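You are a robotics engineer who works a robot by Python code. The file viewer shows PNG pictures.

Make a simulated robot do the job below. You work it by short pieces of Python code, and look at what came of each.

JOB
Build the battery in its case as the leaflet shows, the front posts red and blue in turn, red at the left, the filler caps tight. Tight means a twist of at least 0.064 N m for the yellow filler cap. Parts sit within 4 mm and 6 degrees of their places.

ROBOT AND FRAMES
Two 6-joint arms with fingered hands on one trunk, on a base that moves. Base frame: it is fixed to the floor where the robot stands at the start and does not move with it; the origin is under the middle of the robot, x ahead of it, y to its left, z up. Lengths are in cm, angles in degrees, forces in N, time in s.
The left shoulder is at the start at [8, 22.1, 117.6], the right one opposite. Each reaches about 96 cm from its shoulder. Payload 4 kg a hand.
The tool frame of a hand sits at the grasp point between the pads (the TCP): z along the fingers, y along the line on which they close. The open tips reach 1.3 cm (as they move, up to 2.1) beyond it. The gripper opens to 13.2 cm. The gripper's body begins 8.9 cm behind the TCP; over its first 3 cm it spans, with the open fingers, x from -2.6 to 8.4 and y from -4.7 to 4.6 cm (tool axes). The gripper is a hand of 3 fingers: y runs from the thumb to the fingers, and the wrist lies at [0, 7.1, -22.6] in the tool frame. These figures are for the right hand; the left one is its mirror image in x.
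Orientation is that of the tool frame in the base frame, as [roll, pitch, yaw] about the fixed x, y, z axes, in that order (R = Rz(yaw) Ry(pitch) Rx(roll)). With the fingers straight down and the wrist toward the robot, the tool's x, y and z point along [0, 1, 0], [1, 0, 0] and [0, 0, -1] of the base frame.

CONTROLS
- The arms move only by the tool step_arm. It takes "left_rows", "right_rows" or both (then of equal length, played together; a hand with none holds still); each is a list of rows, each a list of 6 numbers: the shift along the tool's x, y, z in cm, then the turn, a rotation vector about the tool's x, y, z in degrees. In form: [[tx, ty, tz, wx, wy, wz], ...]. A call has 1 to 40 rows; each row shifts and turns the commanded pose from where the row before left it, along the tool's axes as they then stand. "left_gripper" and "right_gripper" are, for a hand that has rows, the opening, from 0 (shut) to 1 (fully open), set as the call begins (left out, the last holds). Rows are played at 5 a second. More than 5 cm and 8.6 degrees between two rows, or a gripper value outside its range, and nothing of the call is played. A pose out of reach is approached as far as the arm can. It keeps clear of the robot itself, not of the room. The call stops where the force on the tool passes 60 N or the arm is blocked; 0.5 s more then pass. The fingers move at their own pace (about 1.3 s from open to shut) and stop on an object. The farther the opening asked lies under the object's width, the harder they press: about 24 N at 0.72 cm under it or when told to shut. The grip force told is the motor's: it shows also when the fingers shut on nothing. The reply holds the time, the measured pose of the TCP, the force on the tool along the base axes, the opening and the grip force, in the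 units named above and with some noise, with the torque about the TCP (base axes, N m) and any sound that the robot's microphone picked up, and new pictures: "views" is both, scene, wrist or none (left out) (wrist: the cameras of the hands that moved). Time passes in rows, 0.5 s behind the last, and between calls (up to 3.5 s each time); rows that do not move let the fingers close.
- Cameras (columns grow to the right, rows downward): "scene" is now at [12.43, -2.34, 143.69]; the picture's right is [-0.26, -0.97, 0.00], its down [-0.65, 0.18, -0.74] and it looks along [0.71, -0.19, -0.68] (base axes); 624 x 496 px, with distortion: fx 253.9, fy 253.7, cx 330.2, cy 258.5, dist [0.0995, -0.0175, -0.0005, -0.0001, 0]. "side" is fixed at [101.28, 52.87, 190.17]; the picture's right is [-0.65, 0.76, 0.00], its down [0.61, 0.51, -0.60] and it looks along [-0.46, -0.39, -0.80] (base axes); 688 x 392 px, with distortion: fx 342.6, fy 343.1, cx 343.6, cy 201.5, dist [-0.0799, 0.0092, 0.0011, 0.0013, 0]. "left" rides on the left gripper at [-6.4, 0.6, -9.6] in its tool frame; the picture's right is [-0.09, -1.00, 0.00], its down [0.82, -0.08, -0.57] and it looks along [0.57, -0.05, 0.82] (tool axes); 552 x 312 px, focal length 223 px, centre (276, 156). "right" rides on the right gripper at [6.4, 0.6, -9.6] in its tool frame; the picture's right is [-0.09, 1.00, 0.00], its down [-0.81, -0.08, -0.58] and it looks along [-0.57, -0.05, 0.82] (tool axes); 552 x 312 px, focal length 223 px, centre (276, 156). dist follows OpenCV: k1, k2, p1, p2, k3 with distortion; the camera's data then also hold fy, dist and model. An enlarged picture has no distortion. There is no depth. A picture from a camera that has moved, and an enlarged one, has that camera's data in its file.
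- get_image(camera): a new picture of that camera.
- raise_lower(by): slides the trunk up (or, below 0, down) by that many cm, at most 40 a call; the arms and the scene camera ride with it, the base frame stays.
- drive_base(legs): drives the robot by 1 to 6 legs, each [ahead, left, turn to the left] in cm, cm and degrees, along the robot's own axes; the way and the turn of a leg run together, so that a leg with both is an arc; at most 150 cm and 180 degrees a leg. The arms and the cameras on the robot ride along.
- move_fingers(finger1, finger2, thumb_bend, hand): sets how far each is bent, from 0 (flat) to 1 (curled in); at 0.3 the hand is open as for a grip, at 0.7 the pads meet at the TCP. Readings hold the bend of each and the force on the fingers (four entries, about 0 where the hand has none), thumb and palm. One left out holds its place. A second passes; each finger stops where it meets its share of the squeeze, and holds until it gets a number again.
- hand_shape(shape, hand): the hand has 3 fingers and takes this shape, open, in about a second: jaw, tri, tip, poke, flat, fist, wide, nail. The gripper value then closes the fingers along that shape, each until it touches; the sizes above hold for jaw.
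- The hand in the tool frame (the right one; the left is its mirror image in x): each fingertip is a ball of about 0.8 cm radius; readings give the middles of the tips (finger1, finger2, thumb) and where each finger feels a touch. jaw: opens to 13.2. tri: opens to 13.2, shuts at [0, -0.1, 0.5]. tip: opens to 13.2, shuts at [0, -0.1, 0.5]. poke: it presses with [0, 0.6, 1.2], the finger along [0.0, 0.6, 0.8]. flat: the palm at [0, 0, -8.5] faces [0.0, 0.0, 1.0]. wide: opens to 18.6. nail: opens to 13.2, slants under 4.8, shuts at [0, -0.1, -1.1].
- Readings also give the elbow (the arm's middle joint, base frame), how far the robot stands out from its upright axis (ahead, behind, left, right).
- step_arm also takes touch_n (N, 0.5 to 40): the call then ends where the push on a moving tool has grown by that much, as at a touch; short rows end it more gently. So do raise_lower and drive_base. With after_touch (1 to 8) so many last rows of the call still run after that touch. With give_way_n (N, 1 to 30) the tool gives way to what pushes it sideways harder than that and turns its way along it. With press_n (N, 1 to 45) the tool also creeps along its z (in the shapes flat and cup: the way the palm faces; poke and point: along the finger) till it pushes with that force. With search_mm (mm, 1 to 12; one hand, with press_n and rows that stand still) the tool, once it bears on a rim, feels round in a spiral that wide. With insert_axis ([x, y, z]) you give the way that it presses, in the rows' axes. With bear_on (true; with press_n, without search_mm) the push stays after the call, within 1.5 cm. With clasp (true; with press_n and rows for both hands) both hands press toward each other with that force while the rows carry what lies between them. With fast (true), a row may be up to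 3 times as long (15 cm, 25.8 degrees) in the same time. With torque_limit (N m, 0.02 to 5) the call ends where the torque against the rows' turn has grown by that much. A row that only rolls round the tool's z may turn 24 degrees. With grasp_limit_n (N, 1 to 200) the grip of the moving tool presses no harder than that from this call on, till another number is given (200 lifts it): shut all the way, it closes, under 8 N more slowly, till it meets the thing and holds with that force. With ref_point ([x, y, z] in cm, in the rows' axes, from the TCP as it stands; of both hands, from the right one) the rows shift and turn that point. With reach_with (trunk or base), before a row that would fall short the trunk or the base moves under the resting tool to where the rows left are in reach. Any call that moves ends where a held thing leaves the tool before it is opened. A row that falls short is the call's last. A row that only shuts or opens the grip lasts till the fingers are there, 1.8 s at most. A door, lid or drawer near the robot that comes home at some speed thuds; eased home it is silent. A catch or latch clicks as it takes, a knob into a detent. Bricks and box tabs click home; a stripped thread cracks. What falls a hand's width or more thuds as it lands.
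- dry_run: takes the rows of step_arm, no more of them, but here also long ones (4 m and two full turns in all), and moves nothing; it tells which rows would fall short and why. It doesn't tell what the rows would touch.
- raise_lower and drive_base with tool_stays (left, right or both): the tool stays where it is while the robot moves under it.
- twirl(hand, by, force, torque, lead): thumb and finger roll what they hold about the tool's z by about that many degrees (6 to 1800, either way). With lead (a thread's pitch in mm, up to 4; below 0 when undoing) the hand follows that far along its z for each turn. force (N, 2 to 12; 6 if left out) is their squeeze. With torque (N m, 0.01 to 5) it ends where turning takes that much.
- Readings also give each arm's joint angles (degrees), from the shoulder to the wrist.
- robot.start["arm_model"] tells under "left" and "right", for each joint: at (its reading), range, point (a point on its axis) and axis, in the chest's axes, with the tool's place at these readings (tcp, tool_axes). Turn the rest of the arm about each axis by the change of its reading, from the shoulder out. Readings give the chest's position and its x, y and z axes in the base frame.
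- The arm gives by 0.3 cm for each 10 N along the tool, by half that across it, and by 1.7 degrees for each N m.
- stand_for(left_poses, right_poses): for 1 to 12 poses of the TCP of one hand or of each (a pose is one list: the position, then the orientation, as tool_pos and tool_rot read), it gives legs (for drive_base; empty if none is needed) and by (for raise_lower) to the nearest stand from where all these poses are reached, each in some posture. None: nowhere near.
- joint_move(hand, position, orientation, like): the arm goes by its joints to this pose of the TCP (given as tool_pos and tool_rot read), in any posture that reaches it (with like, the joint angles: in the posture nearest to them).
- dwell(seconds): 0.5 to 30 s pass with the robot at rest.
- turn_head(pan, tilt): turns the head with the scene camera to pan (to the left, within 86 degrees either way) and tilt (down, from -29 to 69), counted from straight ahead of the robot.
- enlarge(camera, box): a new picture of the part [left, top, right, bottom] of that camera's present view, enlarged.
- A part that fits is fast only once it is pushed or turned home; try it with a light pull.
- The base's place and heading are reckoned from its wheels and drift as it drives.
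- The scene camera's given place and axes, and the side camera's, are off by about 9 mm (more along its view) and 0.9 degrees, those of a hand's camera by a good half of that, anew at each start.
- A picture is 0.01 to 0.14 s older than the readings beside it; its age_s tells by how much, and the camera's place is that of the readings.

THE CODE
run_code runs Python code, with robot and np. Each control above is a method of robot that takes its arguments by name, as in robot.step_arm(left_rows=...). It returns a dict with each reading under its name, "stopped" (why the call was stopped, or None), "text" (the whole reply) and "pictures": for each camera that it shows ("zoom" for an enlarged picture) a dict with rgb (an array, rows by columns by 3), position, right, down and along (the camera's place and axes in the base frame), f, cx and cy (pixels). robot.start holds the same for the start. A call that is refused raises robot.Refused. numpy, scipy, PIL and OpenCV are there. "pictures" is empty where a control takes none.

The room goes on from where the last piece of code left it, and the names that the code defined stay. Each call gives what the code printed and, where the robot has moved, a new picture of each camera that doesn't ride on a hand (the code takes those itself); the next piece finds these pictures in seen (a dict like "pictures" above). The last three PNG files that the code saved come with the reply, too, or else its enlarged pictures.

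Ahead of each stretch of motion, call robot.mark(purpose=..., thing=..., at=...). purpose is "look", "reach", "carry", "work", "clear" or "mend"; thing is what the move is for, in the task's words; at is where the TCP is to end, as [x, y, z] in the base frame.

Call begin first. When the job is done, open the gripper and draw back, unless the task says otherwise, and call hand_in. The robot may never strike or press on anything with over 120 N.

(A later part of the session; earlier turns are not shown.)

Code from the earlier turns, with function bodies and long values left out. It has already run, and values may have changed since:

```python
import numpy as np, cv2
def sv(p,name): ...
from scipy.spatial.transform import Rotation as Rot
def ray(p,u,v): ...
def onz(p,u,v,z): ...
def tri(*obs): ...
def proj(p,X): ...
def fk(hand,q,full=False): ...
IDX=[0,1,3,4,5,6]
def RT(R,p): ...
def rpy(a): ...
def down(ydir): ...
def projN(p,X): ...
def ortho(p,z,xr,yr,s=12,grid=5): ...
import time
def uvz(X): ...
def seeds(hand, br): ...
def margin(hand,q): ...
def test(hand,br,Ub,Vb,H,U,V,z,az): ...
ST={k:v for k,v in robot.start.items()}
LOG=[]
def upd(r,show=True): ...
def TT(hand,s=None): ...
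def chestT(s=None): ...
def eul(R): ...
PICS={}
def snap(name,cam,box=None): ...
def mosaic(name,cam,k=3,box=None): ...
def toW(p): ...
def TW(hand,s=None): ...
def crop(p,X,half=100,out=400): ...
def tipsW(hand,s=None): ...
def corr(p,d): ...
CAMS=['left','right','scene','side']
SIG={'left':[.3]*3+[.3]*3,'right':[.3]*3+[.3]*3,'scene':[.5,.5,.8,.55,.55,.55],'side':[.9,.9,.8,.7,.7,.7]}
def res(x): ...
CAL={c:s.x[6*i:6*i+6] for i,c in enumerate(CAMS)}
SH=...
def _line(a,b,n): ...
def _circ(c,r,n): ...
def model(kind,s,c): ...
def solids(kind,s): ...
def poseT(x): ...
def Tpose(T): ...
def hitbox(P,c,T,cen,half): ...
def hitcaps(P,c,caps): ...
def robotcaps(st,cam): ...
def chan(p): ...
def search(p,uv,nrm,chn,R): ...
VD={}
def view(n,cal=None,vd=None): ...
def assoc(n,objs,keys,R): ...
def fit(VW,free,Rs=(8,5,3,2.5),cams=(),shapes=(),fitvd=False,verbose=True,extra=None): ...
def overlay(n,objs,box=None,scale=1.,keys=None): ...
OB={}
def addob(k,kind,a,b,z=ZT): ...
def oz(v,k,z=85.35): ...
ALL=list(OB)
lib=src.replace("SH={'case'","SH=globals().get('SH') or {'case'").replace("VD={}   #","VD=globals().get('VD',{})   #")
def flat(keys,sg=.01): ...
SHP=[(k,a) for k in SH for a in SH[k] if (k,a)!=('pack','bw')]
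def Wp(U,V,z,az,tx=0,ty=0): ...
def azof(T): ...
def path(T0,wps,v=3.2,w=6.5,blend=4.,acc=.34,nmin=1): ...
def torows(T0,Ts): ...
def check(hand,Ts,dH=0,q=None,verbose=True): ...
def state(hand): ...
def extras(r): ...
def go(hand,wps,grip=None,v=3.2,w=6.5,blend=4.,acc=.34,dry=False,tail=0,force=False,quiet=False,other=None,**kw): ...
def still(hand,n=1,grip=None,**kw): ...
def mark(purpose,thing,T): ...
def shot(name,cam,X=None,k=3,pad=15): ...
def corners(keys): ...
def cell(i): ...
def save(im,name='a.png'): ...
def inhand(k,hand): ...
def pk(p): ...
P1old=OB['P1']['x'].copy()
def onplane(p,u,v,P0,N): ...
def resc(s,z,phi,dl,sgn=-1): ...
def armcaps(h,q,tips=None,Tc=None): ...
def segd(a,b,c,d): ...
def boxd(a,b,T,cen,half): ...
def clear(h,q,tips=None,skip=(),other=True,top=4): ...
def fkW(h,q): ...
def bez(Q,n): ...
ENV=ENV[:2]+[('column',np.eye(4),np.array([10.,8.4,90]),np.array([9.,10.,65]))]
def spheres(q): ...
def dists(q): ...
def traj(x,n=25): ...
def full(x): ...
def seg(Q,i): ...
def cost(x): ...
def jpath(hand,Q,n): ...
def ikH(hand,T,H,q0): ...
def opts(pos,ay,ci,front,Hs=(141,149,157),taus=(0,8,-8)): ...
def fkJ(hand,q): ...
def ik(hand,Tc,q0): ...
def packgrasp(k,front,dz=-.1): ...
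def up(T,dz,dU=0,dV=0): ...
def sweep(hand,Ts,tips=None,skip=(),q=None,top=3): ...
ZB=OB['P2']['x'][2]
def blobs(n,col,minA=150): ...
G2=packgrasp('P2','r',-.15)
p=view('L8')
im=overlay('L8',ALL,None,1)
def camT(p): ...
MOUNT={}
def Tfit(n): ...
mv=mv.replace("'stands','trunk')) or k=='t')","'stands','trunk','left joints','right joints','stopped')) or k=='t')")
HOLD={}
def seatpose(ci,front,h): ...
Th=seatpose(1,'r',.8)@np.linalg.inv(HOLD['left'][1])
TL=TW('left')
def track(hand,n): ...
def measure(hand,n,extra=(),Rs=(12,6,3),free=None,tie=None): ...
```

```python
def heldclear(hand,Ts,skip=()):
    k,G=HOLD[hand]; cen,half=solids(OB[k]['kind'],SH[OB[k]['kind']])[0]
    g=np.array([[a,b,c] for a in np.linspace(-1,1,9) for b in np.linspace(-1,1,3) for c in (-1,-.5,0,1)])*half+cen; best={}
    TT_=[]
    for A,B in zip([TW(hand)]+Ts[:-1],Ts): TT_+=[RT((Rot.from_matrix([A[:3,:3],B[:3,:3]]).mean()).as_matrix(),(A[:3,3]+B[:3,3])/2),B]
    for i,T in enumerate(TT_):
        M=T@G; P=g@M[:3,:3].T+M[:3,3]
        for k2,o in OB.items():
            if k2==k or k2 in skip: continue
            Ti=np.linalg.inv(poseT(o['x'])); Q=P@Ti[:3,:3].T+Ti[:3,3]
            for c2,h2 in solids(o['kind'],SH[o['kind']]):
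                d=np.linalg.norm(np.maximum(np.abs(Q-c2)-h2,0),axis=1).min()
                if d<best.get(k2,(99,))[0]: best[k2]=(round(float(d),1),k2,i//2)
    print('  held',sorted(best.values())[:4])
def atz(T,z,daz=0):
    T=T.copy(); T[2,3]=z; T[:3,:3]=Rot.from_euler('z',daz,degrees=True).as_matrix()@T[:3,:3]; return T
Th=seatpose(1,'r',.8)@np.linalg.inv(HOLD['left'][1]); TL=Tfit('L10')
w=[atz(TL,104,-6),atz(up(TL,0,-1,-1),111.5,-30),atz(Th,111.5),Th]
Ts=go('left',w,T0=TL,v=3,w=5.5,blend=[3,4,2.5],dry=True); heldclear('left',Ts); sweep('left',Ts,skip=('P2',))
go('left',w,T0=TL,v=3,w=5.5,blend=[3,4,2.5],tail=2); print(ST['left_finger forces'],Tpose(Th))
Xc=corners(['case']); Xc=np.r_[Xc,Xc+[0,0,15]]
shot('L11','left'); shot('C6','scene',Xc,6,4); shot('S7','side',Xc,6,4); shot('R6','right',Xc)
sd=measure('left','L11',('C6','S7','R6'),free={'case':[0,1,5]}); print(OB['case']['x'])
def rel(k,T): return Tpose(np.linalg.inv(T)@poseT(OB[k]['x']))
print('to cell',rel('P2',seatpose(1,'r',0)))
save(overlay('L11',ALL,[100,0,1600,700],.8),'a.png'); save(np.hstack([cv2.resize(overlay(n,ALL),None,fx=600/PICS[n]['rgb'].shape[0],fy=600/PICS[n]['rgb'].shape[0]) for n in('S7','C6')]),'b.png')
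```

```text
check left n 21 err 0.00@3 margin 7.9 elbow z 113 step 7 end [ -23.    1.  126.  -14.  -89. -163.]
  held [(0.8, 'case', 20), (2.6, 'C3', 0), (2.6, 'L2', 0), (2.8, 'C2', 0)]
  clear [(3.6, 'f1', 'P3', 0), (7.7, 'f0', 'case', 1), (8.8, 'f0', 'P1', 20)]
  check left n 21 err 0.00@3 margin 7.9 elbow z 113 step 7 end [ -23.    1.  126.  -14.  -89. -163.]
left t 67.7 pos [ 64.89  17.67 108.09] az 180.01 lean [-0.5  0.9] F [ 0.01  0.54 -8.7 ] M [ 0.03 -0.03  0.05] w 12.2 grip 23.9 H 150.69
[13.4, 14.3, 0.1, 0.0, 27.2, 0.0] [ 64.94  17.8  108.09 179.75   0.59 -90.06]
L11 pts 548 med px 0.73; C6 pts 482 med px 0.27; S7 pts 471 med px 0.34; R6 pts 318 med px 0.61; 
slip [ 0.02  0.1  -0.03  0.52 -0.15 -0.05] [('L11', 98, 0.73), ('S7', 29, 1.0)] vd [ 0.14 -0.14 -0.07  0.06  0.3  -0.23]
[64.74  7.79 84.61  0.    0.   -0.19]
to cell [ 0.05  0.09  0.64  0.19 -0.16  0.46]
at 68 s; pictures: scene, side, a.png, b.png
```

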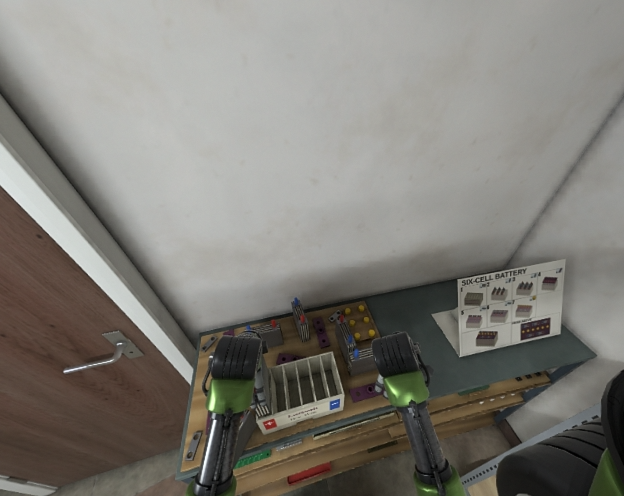

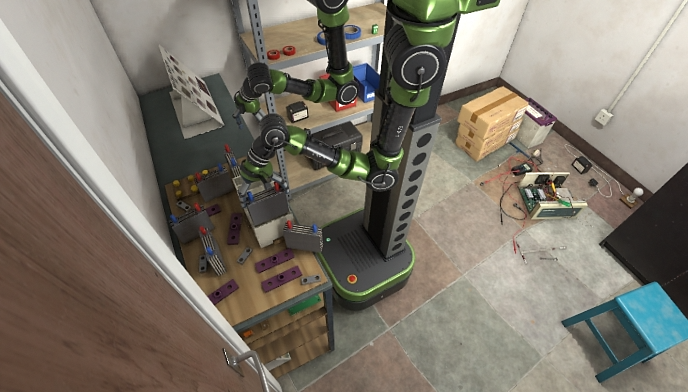

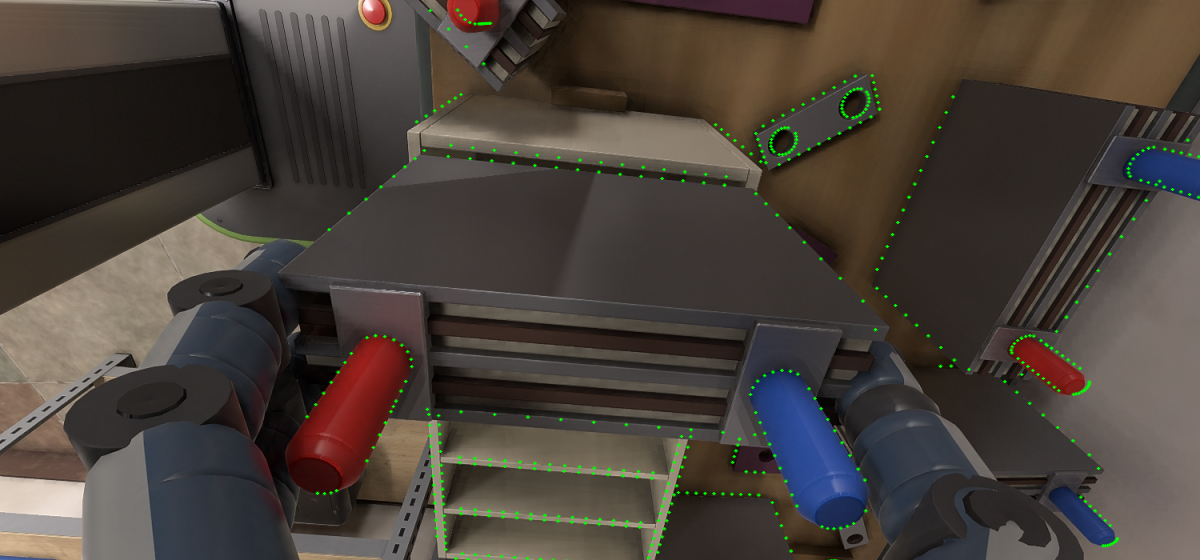

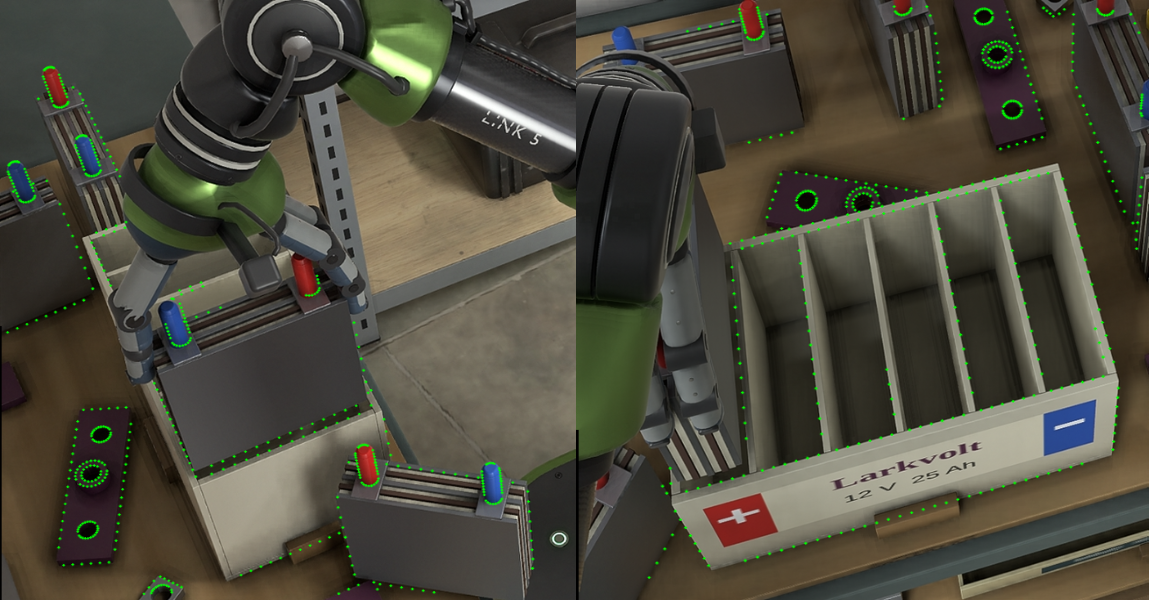

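```python
STAT=[k for k in ALL if k not in('P1','P2')]
OB['P1a']=dict(kind='pack',x=P1old+[0.15,-.05,0,0,0,0]); OB['P1a']['x'][2]=ZB
OB['P1b']=dict(kind='pack',x=np.array([54.52,25.16,84.6,1.26,-1.2,-36.26])); OB['P2a']=dict(kind='pack',x=np.array([79.64,30.94,ZB,0,0,-86.53]))
VG={n:STAT+['P1a','P2a'] for n in('L1','R1','C1','S1','L2','L3')}
VG.update({n:STAT+['P1b','P2a'] for n in('L6','L7')}); VG.update({n:STAT+['P1','P2a'] for n in('R4','L8','R5','L9')}); VG.update({n:ALL for n in('L11','C6','S7','R6')})
FREE={k:([0,1,2] if k[0]=='K' else [0,1,2,5]) for k in STAT+['P1','P1a','P2a']}; FREE['P1b']=FREE['P2']=[0,1,2,3,4,5]
t0=time.time(); sd,stat=fit(VG,FREE,Rs=(6,4,3),cams=CAMS,shapes=SHP,fitvd=True,extra=flat(STAT+['P1','P1a','P2a'])); print(time.time()-t0)
print(CAL); 
for n in VG: print(n,VD[n],end=' ')
print(); print(OB['case']['x'],'to cell',rel('P2',seatpose(1,'r',0)),[round(sd[('o','P2',i)],2) for i in range(6)])
for k in SH: print(k,{a:round(float(b),3) for a,b in SH[k].items()})
print([(k,v[0],round(float(v[1]),2)) for (n,k),v in stat.items() if n=='L11'])
save(overlay('L11',ALL,[560,130,1130,300],2.2))
```

```text
L1 pts 1168 med px 0.18; R1 pts 1262 med px 0.27; C1 pts 1266 med px 0.18; S1 pts 1739 med px 0.20; L2 pts 666 med px 0.19; L3 pts 514 med px 0.23; L6 pts 541 med px 0.23; L7 pts 475 med px 0.25; R4 pts 257 med px 0.29; L8 pts 436 med px 0.29; R5 pts 680 med px 0.29; L9 pts 388 med px 0.24; L11 pts 722 med px 0.21; C6 pts 494 med px 0.24; S7 pts 501 med px 0.26; R6 pts 352 med px 0.44; 
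13.730648517608643
{'left': array([-0.27,  0.12, -0.63,  0.48,  0.04, -0.12]), 'right': array([-0.25, -0.28, -1.02,  0.2 ,  0.25,  0.05]), 'scene': array([-0.4 , -0.07,  0.05, -0.29,  0.07,  0.3 ]), 'side': array([ 0.88,  0.13,  0.21,  0.38,  0.09, -0.68])}
L1 [-0.04  0.    0.03  0.   -0.06 -0.01] R1 [ 0.06 -0.01  0.01 -0.05  0.02 -0.02] C1 [ 0.   -0.    0.    0.01 -0.    0.  ] S1 [-0.02 -0.01 -0.    0.    0.01 -0.01] L2 [ 0.02 -0.02  0.05 -0.05 -0.01  0.11] L3 [-0.04  0.06 -0.02  0.09  0.13 -0.04] L6 [ 0.02  0.05 -0.   -0.06 -0.01  0.06] L7 [-0.02  0.05  0.    0.02 -0.03 -0.06] R4 [ 0.01  0.1  -0.07 -0.07 -0.06 -0.  ] L8 [ 0.03 -0.02  0.01 -0.06 -0.07 -0.02] R5 [ 0.01 -0.02 -0.01  0.07  0.1  -0.01] L9 [-0.09 -0.08 -0.    0.06 -0.    0.01] L11 [ 0.11 -0.05 -0.09  0.04  0.06 -0.06] C6 [-0.01 -0.   -0.   -0.02  0.    0.01] S7 [ 0.02  0.01  0.    0.01 -0.   -0.  ] R6 [-0.09 -0.08  0.03  0.06 -0.03  0.04] 
[64.47  7.83 85.    0.    0.   -0.25] to cell [-0.08 -0.06  0.72  0.15 -0.29  0.19] [np.float64(0.05), np.float64(0.04), np.float64(0.09), np.float64(0.07), np.float64(0.12), np.float64(0.12)]
case {'L': 13.381, 'W': 24.586, 'H': 12.11, 'tw': 0.483, 'td': 0.404, 'pit': 4.001}
pack {'L': 12.239, 'T': 3.297, 'H': 10.542, 'hb': 11.166, 'bw': 1.7, 'sp': 4.2, 'r': 0.59, 'hp': 14.51, 'ch': 0.37, 'rt': 0.418}
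cover {'L': 13.17, 'W': 3.806, 'H': 0.72, 'sp': 4.198, 'rh': 0.712, 'rn': 1.137, 'ri': 0.701, 'hn': 1.747}
link {'L': 6.187, 'W': 2.187, 'H': 0.823, 'sp': 1.999, 'rh': 0.714}
cap {'r': 1.061, 'H': 1.439}
[('P1', 8, 2.56), ('P2', 96, 0.53), ('P3', 91, 0.17), ('P4', 31, 0.23), ('P5', 101, 0.21), ('P6', 91, 0.25), ('case', 185, 0.21), ('C5', 6, 0.2), ('C6', 7, 0.34), ('L2', 74, 0.11), ('K3', 20, 0.17), ('K6', 12, 0.07)]
at 68 s; pictures: a.png
```

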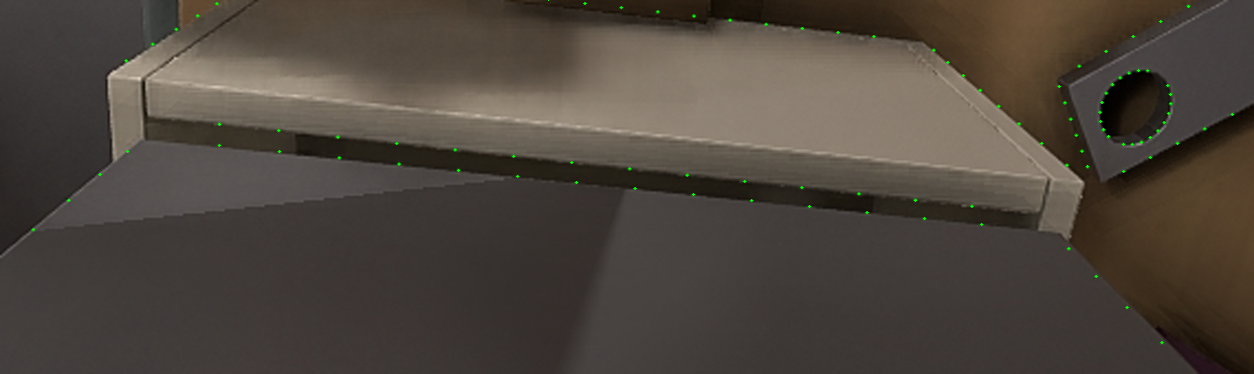

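```python
lib=lib.replace("{'o':(1. if isinstance(q[2],int) and q[2]<3 else 5.,x00[i])","{'o':(5. if isinstance(q[2],int) and q[2]<3 else 10.,x00[i])").replace("VSIG=np.array([.04,.04,.04,.08,.08,.08])","VSIG=np.array([.06,.06,.06,.09,.09,.09])"); exec(lib)
SIG['left']=SIG['right']=[.3,.3,.5,.3,.3,.3]
for it in range(2):
    sd,stat=fit(VG,FREE,Rs=(4,3),cams=CAMS,shapes=SHP,fitvd=True,extra=flat(STAT+['P1','P1a','P2a']),verbose=False); print(CAL,OB['case']['x'],'to cell',rel('P2',seatpose(1,'r',0)))
print([round(sd[('o','case',i)],2) for i in(0,1,2)]); ZB=OB['case']['x'][2]
for n in VG: print(n,VD[n],end=' ')
ims=[]
for n in('L2','L8','R1','R5'):
    p=view(n); h=p['cam']; T=Tfit(n); tp=np.array(p['st'][h+'_fingertips'])@T[:3,:3].T+T[:3,3]; row=[]
    for t in tp:
        im=crop(p,t,100,240); cv2.circle(im,(120,120),int(.85/((t-p['position'])@p['along'])*p['f']*1.2),(255,255,0),1); row.append(im)
    ims.append(np.vstack(row))
save(np.hstack(ims))
```

```text
{'left': array([-0.29,  0.22, -0.9 ,  0.48, -0.01, -0.05]), 'right': array([-0.19, -0.27, -1.33,  0.19,  0.2 ,  0.12]), 'scene': array([-0.39, -0.22, -0.28, -0.29,  0.13,  0.36]), 'side': array([ 0.86, -0.05, -0.07,  0.39,  0.15, -0.62])} [64.36  7.8  85.26  0.    0.   -0.33] to cell [-0.09 -0.07  0.71  0.17 -0.3   0.21]
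{'left': array([-0.29,  0.22, -0.9 ,  0.48, -0.  , -0.06]), 'right': array([-0.19, -0.27, -1.33,  0.19,  0.2 ,  0.12]), 'scene': array([-0.38, -0.22, -0.28, -0.29,  0.12,  0.35]), 'side': array([ 0.88, -0.06, -0.08,  0.39,  0.15, -0.63])} [64.37  7.8  85.25  0.    0.   -0.33] to cell [-0.1  -0.07  0.71  0.19 -0.24  0.26]
[np.float64(0.05), np.float64(0.04), np.float64(0.1)]
L1 [-0.05  0.01  0.03  0.   -0.07 -0.01] R1 [ 0.04  0.02 -0.   -0.04  0.02 -0.02] C1 [ 0.   -0.    0.    0.01 -0.    0.  ] S1 [-0.01 -0.01 -0.01 -0.    0.   -0.  ] L2 [ 0.04 -0.04  0.04 -0.05 -0.01  0.11] L3 [-0.02  0.05 -0.02  0.09  0.14 -0.04] L6 [ 0.04  0.03 -0.01 -0.05 -0.01  0.06] L7 [-0.02  0.05  0.    0.02 -0.03 -0.06] R4 [-0.01  0.04 -0.05 -0.07 -0.04  0.01] L8 [ 0.03 -0.02  0.01 -0.06 -0.06 -0.02] R5 [ 0.02 -0.   -0.01  0.07  0.09 -0.02] L9 [-0.09 -0.08 -0.    0.06 -0.    0.01] L11 [ 0.05  0.01 -0.05  0.04  0.03 -0.05] C6 [-0.01 -0.   -0.   -0.01  0.    0.01] S7 [ 0.02  0.01  0.01  0.01 -0.   -0.01] R6 [-0.06 -0.06  0.04  0.05 -0.05  0.04]
at 68 s; pictures: a.png
```

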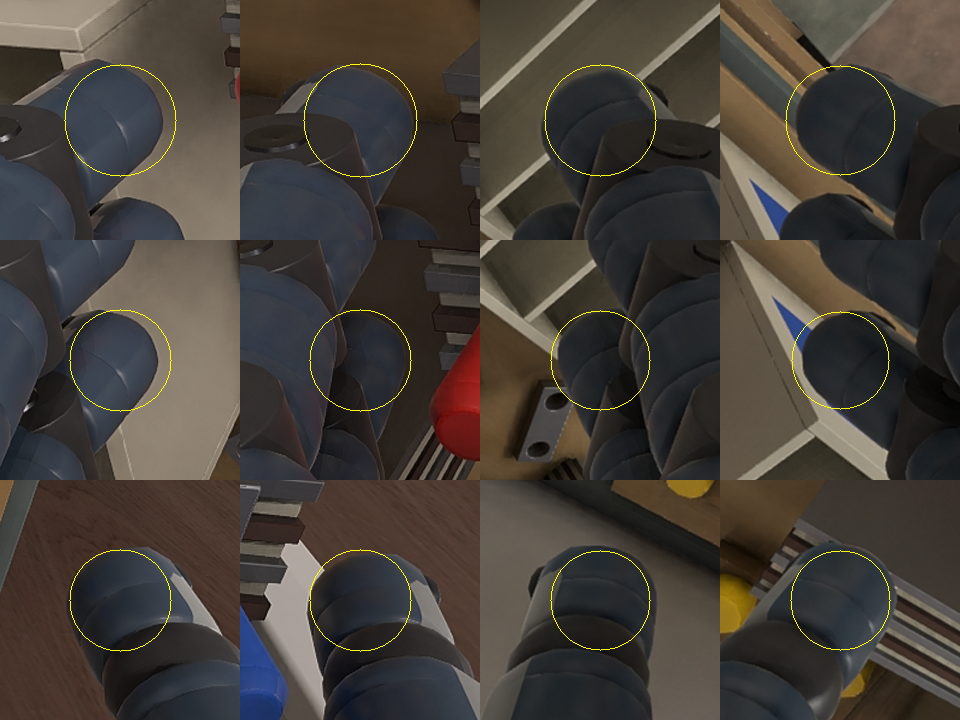

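```python
HOLD['left']=('P2',np.linalg.inv(Tfit('L11'))@poseT(OB['P2']['x'])); print(Tpose(HOLD['left'][1]))
for k in('P1a','P1b','P2a'): OB.pop(k)
ENV[0]=('table',np.eye(4),np.array([76.2,-27,42.6]),np.array([22.5,71.5,42.6]))
def toolfor(hand,T): return T@np.linalg.inv(HOLD[hand][1])
go('left',[toolfor('left',seatpose(1,'r',.4)),toolfor('left',seatpose(1,'r',-1.2))],T0=Tfit('L11'),v=.4,w=1,blend=.1,touch_n=3,tail=1)
shot('L12','left'); shot('S7','side',Xc,6,4)
measure('left','L12',('S7',),Rs=(6,4,3)); print('to cell',rel('P2',seatpose(1,'r',0)))
save(overlay('L12',ALL,[400,80,1300,400],1.3))
```

```text
[  -0.13    0.19    9.95 -178.93   -0.14   90.22]
  check left n 7 err 0.00@2 margin 9.9 elbow z 113 step 1 end [ -24.   -1.  124.  -15.  -86. -161.]
left t 69.5 pos [ 64.67  17.66 106.36] az 179.61 lean [-0.6  0.7] F [ 0.01 -0.85 -9.5 ] M [-0.06 -0.02 -0.01] w 12.2 grip 23.8 H 150.69
L12 pts 660 med px 0.24; S7 pts 500 med px 0.18; 
slip [-0.   -0.03 -0.01 -0.14  0.03  0.05] [('L12', 73, 0.34), ('S7', 41, 0.2)] vd [-0.05 -0.01  0.05  0.04 -0.09 -0.03]
to cell [ 0.08 -0.11 -1.09  0.1  -0.29 -0.15]
at 70 s; pictures: scene, side, a.png
```

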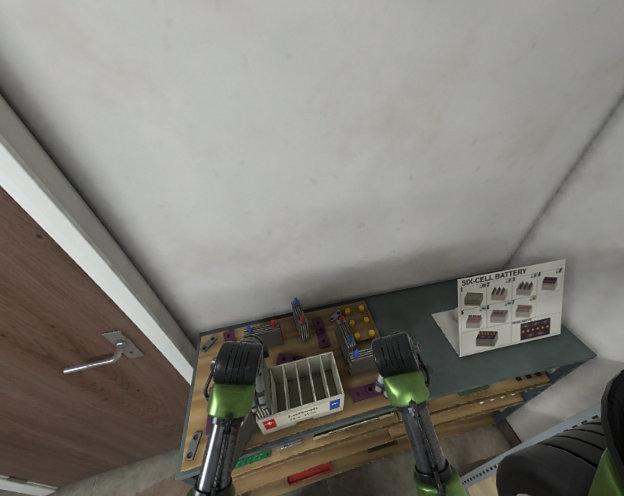

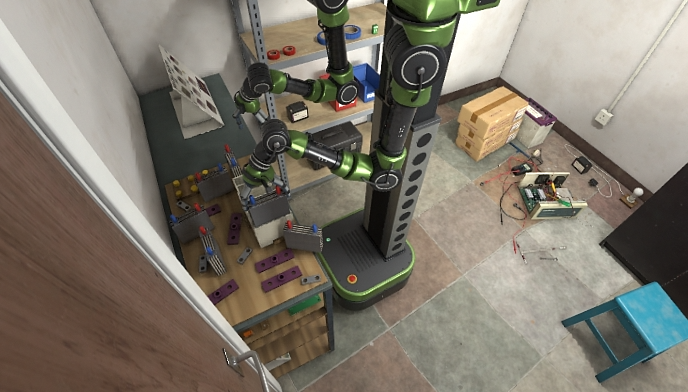

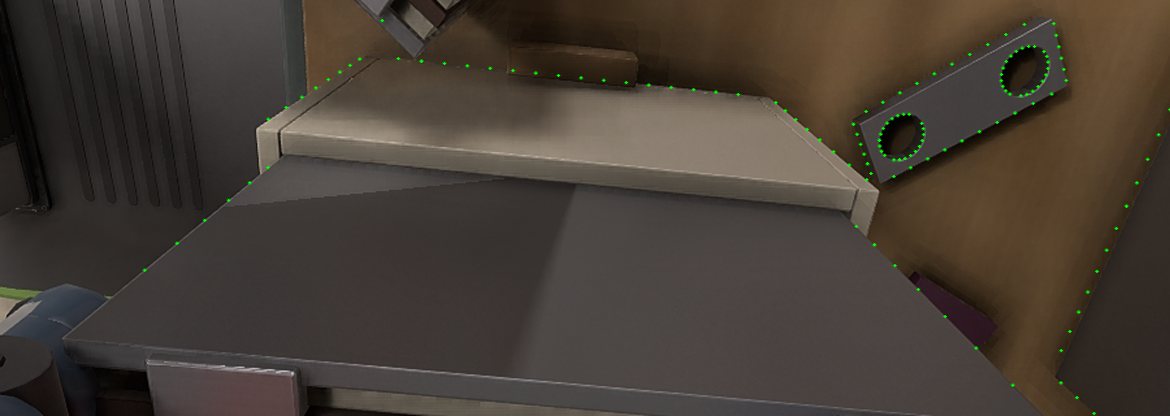

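```python
RIM=ZB+SH['case']['H']
def lowtarget(hand,ci,front,zt=1.4):
    T=toolfor(hand,seatpose(ci,front,0)); T[2,3]=RIM+zt; return T
T=lowtarget('left',1,'r'); mark('carry','plate pack',T)
go('left',T,T0=Tfit('L12'),v=.5,acc=.5,touch_n=6,tail=2); print(ST['left_mean force'],ST['left_finger forces'],ST.get('left_touch'))
shot('L13','left'); measure('left','L13',Rs=(6,4,3)); print('to cell',rel('P2',seatpose(1,'r',0)),Tfit('L13')[:3,3])
save(overlay('L13',ALL,[200,100,1500,700],.9))
```

```text
check left n 16 err 0.00@0 margin 10.3 elbow z 113 step 1 end [ -24.   -5.  115.  -16.  -74. -158.]
left t 73.3 pos [64.78 17.42 98.71] az 179.70 lean [0.01 1.3 ] F [ 0.1  -0.82 -8.8 ] M [-0.02 -0.03  0.02] w 12.15 grip 24.1 H 150.69
[0.21, 0.2, -9.78] [12.9, 13.9, 0.0, 0.1, 26.4, 0.1] [[-1.2, 6.33, -0.19], [1.18, 6.29, -0.23], [-0.04, -5.85, -0.98]]
L13 pts 485 med px 0.27; 
slip [-0.06 -0.03  0.   -0.16  0.11 -0.02] [('L13', 60, 0.34)] vd [-0.04 -0.04 -0.09 -0.06  0.02  0.03]
to cell [-0.1   0.   -8.67 -0.43  0.26 -0.18] [64.65 17.39 98.66]
at 73 s; pictures: scene, side, a.png
```

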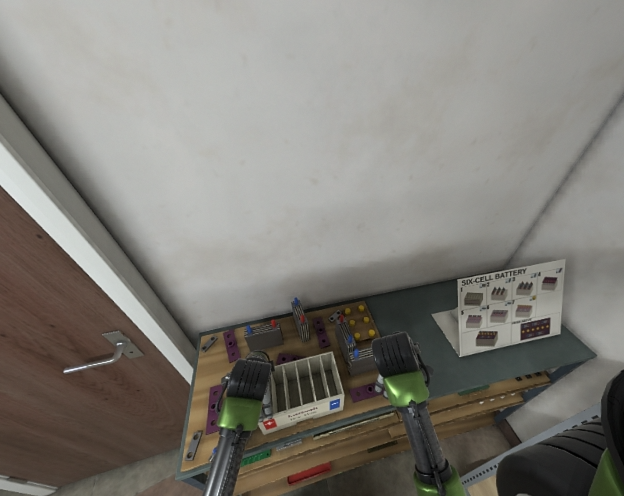

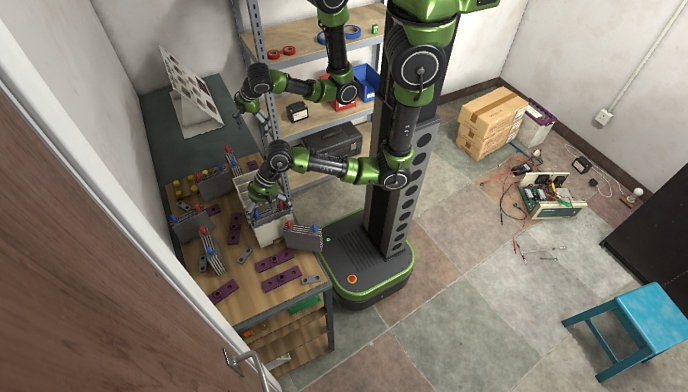

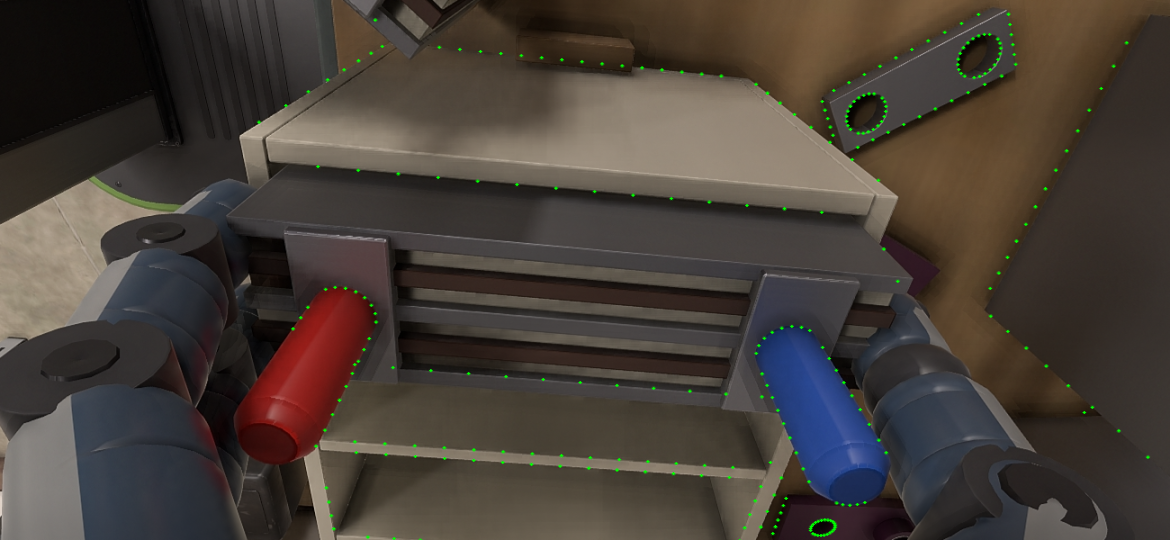

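```python
mark('clear','plate pack',up(TW('left'),5))
still('left',1,grip=1.); HOLD.pop('left')
OB['P2']['x']=Tpose(seatpose(1,'r',-11.6))
shot('L14','left'); sd,stat=fit({'L14':ALL},{'P2':[0,1,2,3,4,5]},Rs=(10,5,3),fitvd=True); print('to cell',rel('P2',seatpose(1,'r',0)),stat[('L14','P2')])
G=packgrasp('P3','r',-.1); TL=Tfit('L14')
w=[atz(TL,104.5),atz(G,105,-5),up(G,2.2)]
Ts=go('left',w,T0=TL,blend=[3,3],dry=True); sweep('left',Ts,top=4)
save(overlay('L14',ALL,[200,100,1500,700],.7))
```

```text
left t 74.5 pos [64.83 17.43 98.74] az 179.60 lean [0.11 1.3 ] F [0.23 0.52 0.5 ] M [-0.01 -0.   -0.02] w 13.22 grip 0.1 H 150.76
L14 pts 591 med px 0.36; 
to cell [  0.08  -0.03 -11.64  -0.4   -0.03   0.  ] (78, np.float64(0.5774435933682311))
  check left n 19 err 0.00@14 margin 10.1 elbow z 113 step 9 end [-19.  45.  40. -38. -98. -73.]
  clear [(0.7, 'f1', 'case', 0), (0.9, 'f1', 'P3', 18), (1.0, 'f0', 'P2', 0), (6.3, 'f1', 'P4', 15)]
at 75 s; pictures: scene, side, a.png
```

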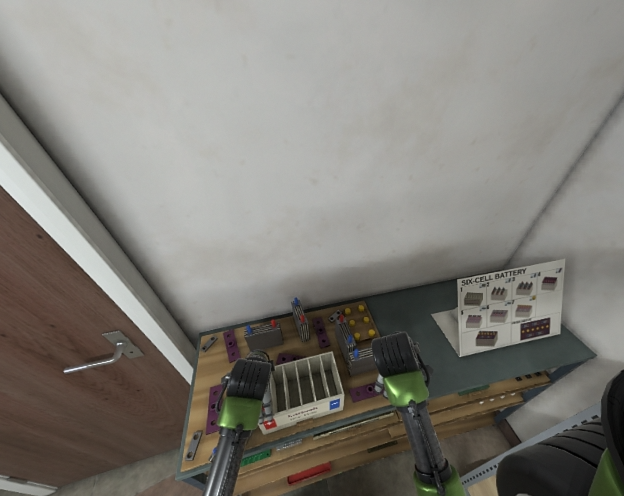

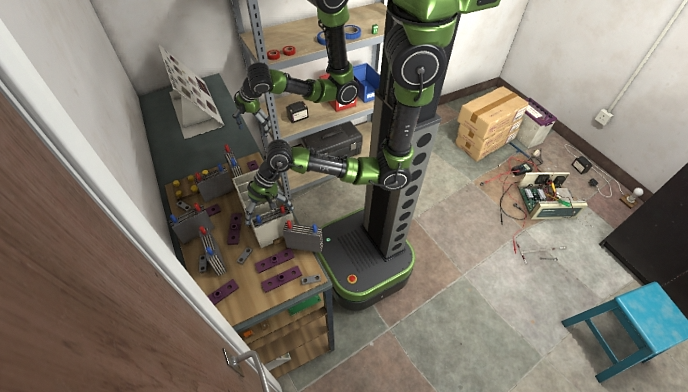

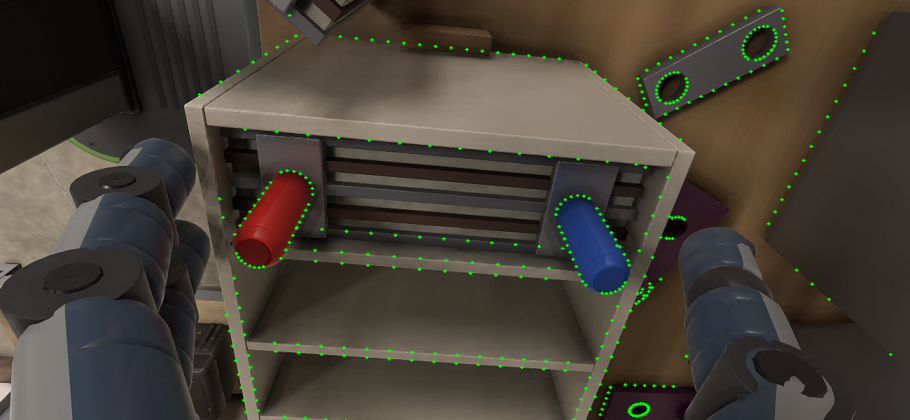

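```python
OB['P2']['x'][3:5]=0
NS=[20]
def nm(c): NS[0]+=1; return c+str(NS[0])
def prune(keep=40):
    ks=[k for k in PICS if k[1:].isdigit() and int(k[1:])>20]
    for k in ks[:-keep]: PICS.pop(k)
    for k in ks[:-6]:
        if k in PICS: PICS[k].pop('ch',None)
def look(hand,free=None,X=None,Rs=(8,5,3),extra=()):
    n=nm(hand[0].upper()); shot(n,hand,X); sd,stat=fit({m:ALL for m in (n,)+tuple(extra)},free or {},Rs=Rs,fitvd=True); print('vd',VD[n],[(k,stat[(n,k)][0],round(float(stat[(n,k)][1]),2)) for k in (free or {}) if (n,k) in stat]); prune(); return n
def takepack(hand,k,front):
    n=look(hand,{k:[0,1,5]}); G=packgrasp(k,front,-.1); print('off',Tpose(np.linalg.inv(G)@Tfit(n)))
    r=go(hand,G,T0=Tfit(n),v=1.2,touch_n=5,tail=1,quiet=True)
    if r['stopped']: return n
    still(hand,1,grip=.8); print(ST[hand+'_fingertips'],ST[hand+'_finger forces'],ST.get(hand+'_touch'))
    n=look(hand,{k:[0,1,5]}); HOLD[hand]=(k,np.linalg.inv(Tfit(n))@poseT(OB[k]['x'])); print('in hand',Tpose(HOLD[hand][1])); return n
mark('reach','plate pack',G)
go('left',w,T0=TL,blend=[3,3],tail=1)
n=takepack('left','P3','r'); save(overlay(n,ALL,[250,100,1450,700],.7))
```

```text
check left n 19 err 0.00@14 margin 10.1 elbow z 113 step 9 end [-19.  45.  40. -38. -98. -73.]
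left t 78.9 pos [86.03 17.29 97.95] az 269.60 lean [ 0.1 -0.2] F [-1.18  0.3   1.1 ] M [-0.04 -0.    0.02] w 13.22 grip 0.1 H 150.67
L21 pts 310 med px 0.27; 
vd [-0.01 -0.08 -0.09  0.05  0.02 -0.05] [('P3', 110, 0.33)]
off [-0.1  -0.02 -2.25 -0.05  0.01 -0.15]
left t 81.2 pos [86.32 17.36 95.7 ] az 269.60 lean [-0.  -0.1] F [-0.01  0.32 -0.2 ] M [ 0.   -0.01  0.03] w 13.22 grip 0.1 H 150.67
left t 82.4 pos [86.29 17.42 95.78] az 269.70 lean [-0.1  0. ] F [-0.13  2.84 -0.6 ] M [-0.07 -0.02 -0.01] w 12.17 grip 24.1 H 150.67
[[-1.13, 6.71, 0.63], [1.23, 6.76, 0.58], [0.02, -6.7, 0.47]] [11.8, 11.9, 0.0, 0.0, 25.8, 0.0] [[-1.15, 6.31, 0.23], [1.18, 6.18, 0.12], [-0.02, -6.06, -0.46]]
L22 pts 252 med px 0.29; 
vd [-0.03  0.01 -0.09  0.02  0.04 -0.09] [('P3', 92, 0.33)]
in hand [ -0.11   0.08  10.42 179.99  -0.11  90.16]
at 82 s; pictures: scene, side, a.png
```

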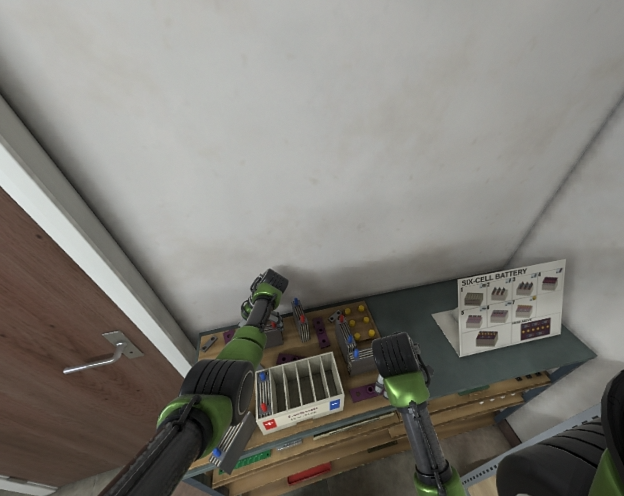

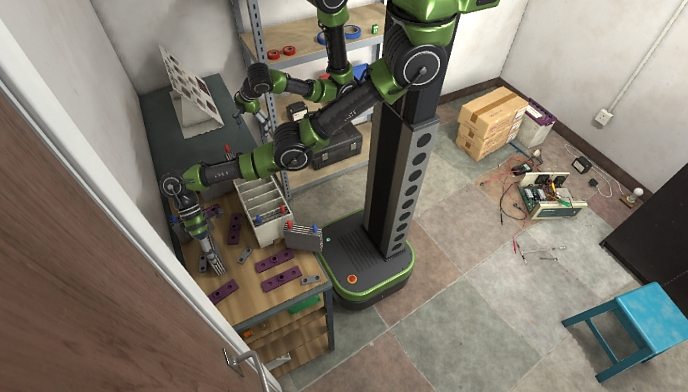

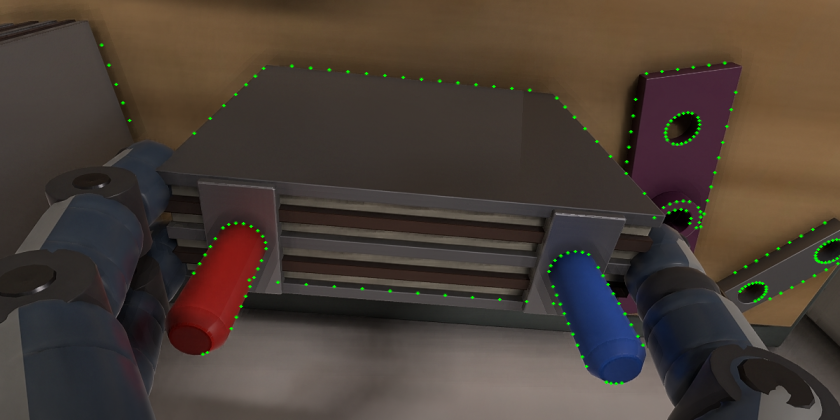

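```python
def carrypack(hand,n,ci,front,w0,zc=112.,side=True):
    Th=toolfor(hand,seatpose(ci,front,.7)); w=w0+[atz(Th,zc),Th]; T0=Tfit(n); bl=[3]*(len(w)-2)+[2.5]
    Ts=go(hand,w,T0=T0,v=3,w=5.5,blend=bl,dry=True); heldclear(hand,Ts); sweep(hand,Ts,skip=(HOLD[hand][0],))
    mark('carry','plate pack',Th); go(hand,w,T0=T0,v=3,w=5.5,blend=bl,tail=2,acc=.28,quiet=True); print(ST[hand+'_finger forces'])
    return seepack(hand,ci,front)
def seepack(hand,ci,front,Rs=(12,6,3)):
    n=nm(hand[0].upper()); s=nm('S'); shot(n,hand); shot(s,'side',Xc,6,4); measure(hand,n,(s,),Rs=Rs,free={'case':[0,1,5]}); prune()
    print('case',OB['case']['x'],'to cell',rel(HOLD[hand][0],seatpose(ci,front,0))); return n
def enterpack(hand,n,ci,front):
    r=go(hand,[toolfor(hand,seatpose(ci,front,.35)),toolfor(hand,seatpose(ci,front,-1.0))],T0=Tfit(n),v=.4,w=1,blend=.1,touch_n=3.5,quiet=True)
    if r['stopped']: return False
    T=lowtarget(hand,ci,front,1.42); T0=toolfor(hand,seatpose(ci,front,-1.0)); r=go(hand,T,T0=T0,v=.5,acc=.5,touch_n=6,quiet=True); return not r['stopped']
TL=Tfit(n)
n=carrypack('left',n,3,'r',[atz(TL,103,-3),atz(up(TL,0,-1.5,0),112,-25)])
save(overlay(n,ALL,[250,50,1450,700],.7))
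```

```text
check left n 21 err 0.00@3 margin 9.4 elbow z 114 step 8 end [ -35.    6.  121.  -21.  -92. -153.]
  held [(0.7, 'case', 20), (1.4, 'L3', 0), (3.2, 'C4', 0), (3.7, 'C3', 0)]
  clear [(4.8, 'f1', 'P4', 0), (7.9, 'wrist', 'wall', 2), (9.1, 'f0', 'P2', 20)]
left t 87.4 pos [ 64.42   9.85 108.57] az 179.70 lean [ 0.1 -0. ] F [ 0.19  0.61 -8.7 ] M [0. 0. 0.] w 12.1 grip 24.1 H 150.67
[12.7, 12.6, 0.1, 0.0, 24.7, 0.1]
L23 pts 669 med px 0.17; S24 pts 643 med px 0.25; 
slip [ 0.03  0.07 -0.08  0.29 -0.01  0.01] [('L23', 95, 0.39), ('S24', 61, 0.3)] vd [-0.07 -0.    0.07  0.08  0.02 -0.03]
case [64.36  7.8  85.25  0.    0.   -0.35] to cell [ 0.22 -0.    0.62  0.23  0.17 -0.1 ]
at 87 s; pictures: scene, side, a.png
```

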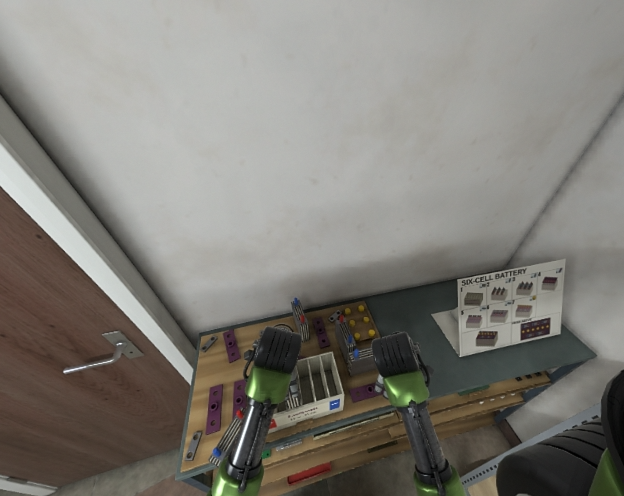

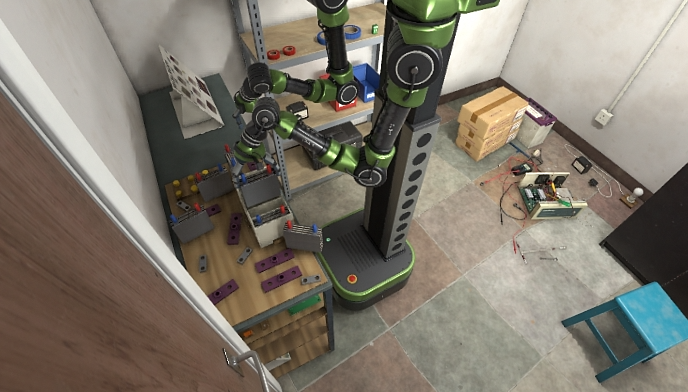

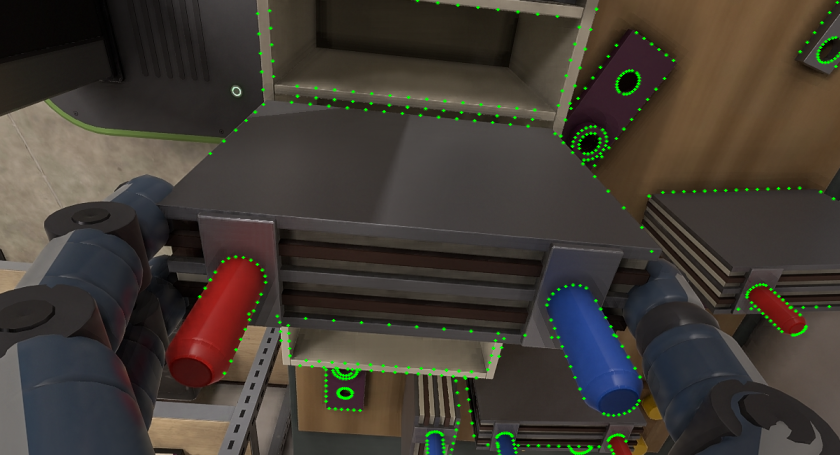

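```python
def enterpack(hand,n,ci,front):
    r=go(hand,[toolfor(hand,seatpose(ci,front,.45)),lowtarget(hand,ci,front,1.42)],T0=Tfit(n),v=.48,w=1,blend=.1,touch_n=4,quiet=True); return not r['stopped']
def droppack(hand,ci,front):
    mark('clear','plate pack',up(TW(hand),5)); still(hand,1,grip=1.); k=HOLD.pop(hand)[0]
    OB[k]['x']=Tpose(seatpose(ci,front,-11.63)); n=look(hand,{k:[0,1,2,5]},Rs=(10,5,3)); print('to cell',rel(k,seatpose(ci,front,0))); return n
if enterpack('left',n,3,'r'): n=droppack('left',3,'r')
else: n=seepack('left',3,'r')
save(overlay(n,ALL,[250,50,1450,700],.7))
```

```text
left t 92.4 pos [64.63  9.81 98.76] az 179.70 lean [-0.2  0.2] F [ 0.19  0.61 -9.6 ] M [-0.03 -0.02 -0.01] w 12.1 grip 23.4 H 150.67
left t 93.4 pos [64.67  9.8  98.8 ] az 179.70 lean [-0.1  0.2] F [ 1.06 -1.09 -0.6 ] M [ 0.   -0.03 -0.06] w 13.14 grip 0.0 H 150.58
L25 pts 514 med px 0.31; 
vd [ 0.01 -0.03  0.07 -0.02  0.04 -0.04] [('P3', 78, 0.3)]
to cell [  0.06  -0.08 -11.63   0.     0.     0.03]
at 93 s; pictures: scene, side, a.png
```

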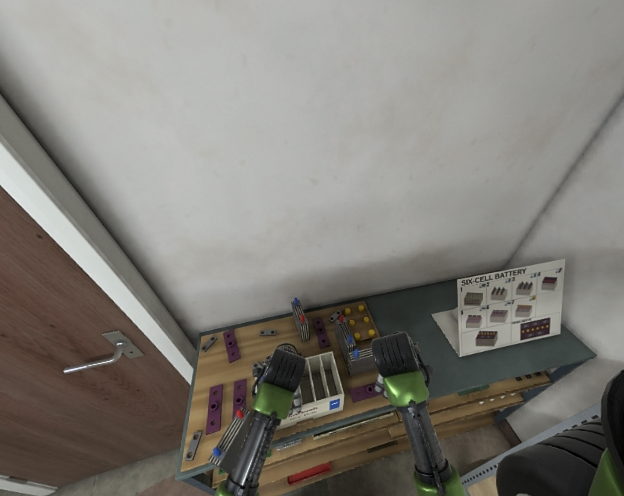

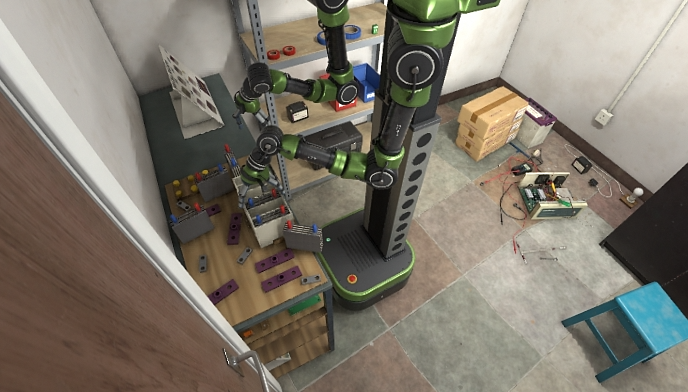

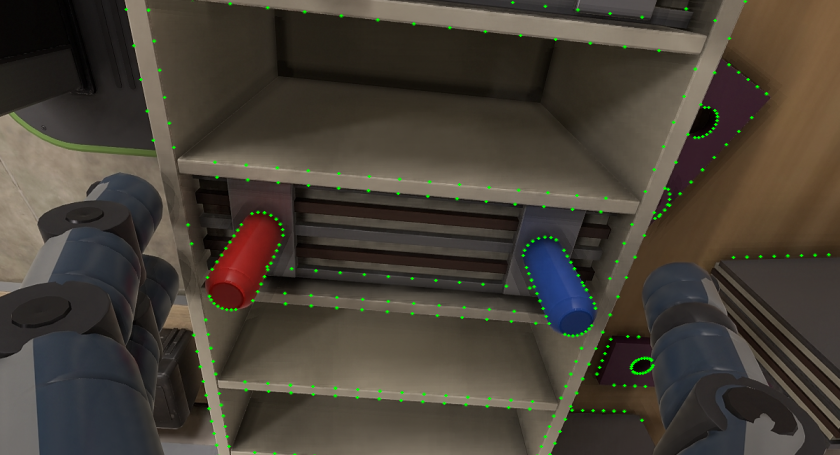

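```python
print([onz(view('L7'),u/.7,v/.7,z) for u,v,z in((686,402,84.4),(420,374,84.4),(681,386,85.25))])
print([onz(view('C1'),u,v,84.4) for u,v in((75,232),(500,142),(800,80))])
G=packgrasp('P4','r',-.1); T=G; print('thumb',(G@[0,-8.4,0,1])[:3])
TL=Tfit(n); w=[atz(TL,104.5),atz(G,104.5),up(G,2.2)]
ENV[1]=('wall',np.eye(4),np.array([109.,0,100]),np.array([10,200,100]))
Ts=go('left',w,T0=TL,blend=[3,3],dry=True); sweep('left',Ts,top=4)
p=shot('Cw','scene',np.array([[99,45,84],[99,-25,84],[99,45,100],[85,-25,84]]),4,4); save(p['rgb'])
```

```text
[array([99.13, 42.9 , 84.4 ]), array([99.59, 20.58, 84.4 ]), array([96.73, 41.63, 85.25])]
[array([99.39, 42.72, 84.4 ]), array([99.26,  7.57, 84.4 ]), array([ 99.  , -19.89,  84.4 ])]
thumb [97.94  4.38 95.69]
  check left n 14 err 0.00@12 margin 20.7 elbow z 113 step 11 end [ -27.   44.   42.  -26.  -54. -137.]
  clear [(0.9, 'f0', 'case', 0), (0.9, 'f2', 'wall', 11), (1.0, 'f0', 'P4', 13), (1.1, 'f0', 'P3', 0)]
at 93 s; pictures: a.png
```

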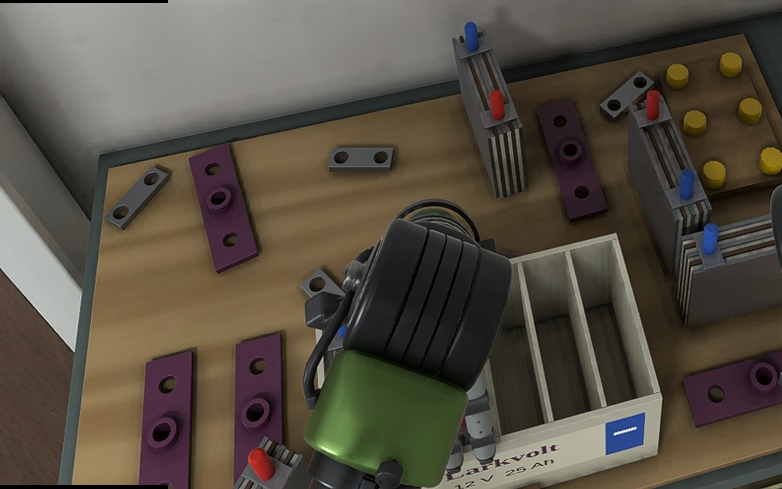

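```python
mark('reach','plate pack',G)
w=[atz(TL,104.5),atz(up(G,0,-.9,0),104.5),up(G,2.2)]
go('left',w,T0=TL,blend=[3,3],tail=1,v=2.8)
n=takepack('left','P4','r'); save(overlay(n,ALL,[250,100,1450,700],.7))
```

```text
check left n 15 err 0.00@10 margin 20.8 elbow z 113 step 10 end [ -27.   44.   42.  -26.  -54. -137.]
left t 96.8 pos [89.84  3.2  97.86] az 186.80 lean [-0.12  0.19] F [-0.68  0.38 -0.5 ] M [ 0.02 -0.    0.02] w 13.03 grip 0.1 H 150.66
L26 pts 397 med px 0.38; 
vd [-0.06  0.19  0.05 -0.11 -0.02 -0.07] [('P4', 44, 0.8)]
off [ 0.07 -0.02 -2.13 -0.09 -0.19 -1.93]
left t 98.3 pos [89.72  3.39 95.63] az 185.20 lean [ 0.13 -0.29] F [-0.4   0.49 -0.3 ] M [-0.01  0.05 -0.01] w 13.03 grip 0.0 H 150.66
left t 99.3 pos [89.82  3.31 95.72] az 185.30 lean [ 0.03 -0.3 ] F [2.62 0.15 1.8 ] M [0.02 0.05 0.04] w 12.45 grip 23.9 H 150.66
[[-1.27, 6.8, 0.56], [1.18, 6.7, 0.7], [0.01, -6.78, 0.52]] [11.7, 11.5, 0.1, 0.1, 25.5, 0.0] [[-1.18, 6.19, 0.11], [1.13, 6.17, 0.2], [0.0, -5.92, -0.38]]
L27 pts 343 med px 0.53; 
vd [-0.11  0.13 -0.03 -0.05 -0.05 -0.04] [('P4', 34, 0.96)]
in hand [  0.02   0.14  10.44 179.59   0.13  90.78]
at 99 s; pictures: scene, side, a.png
```

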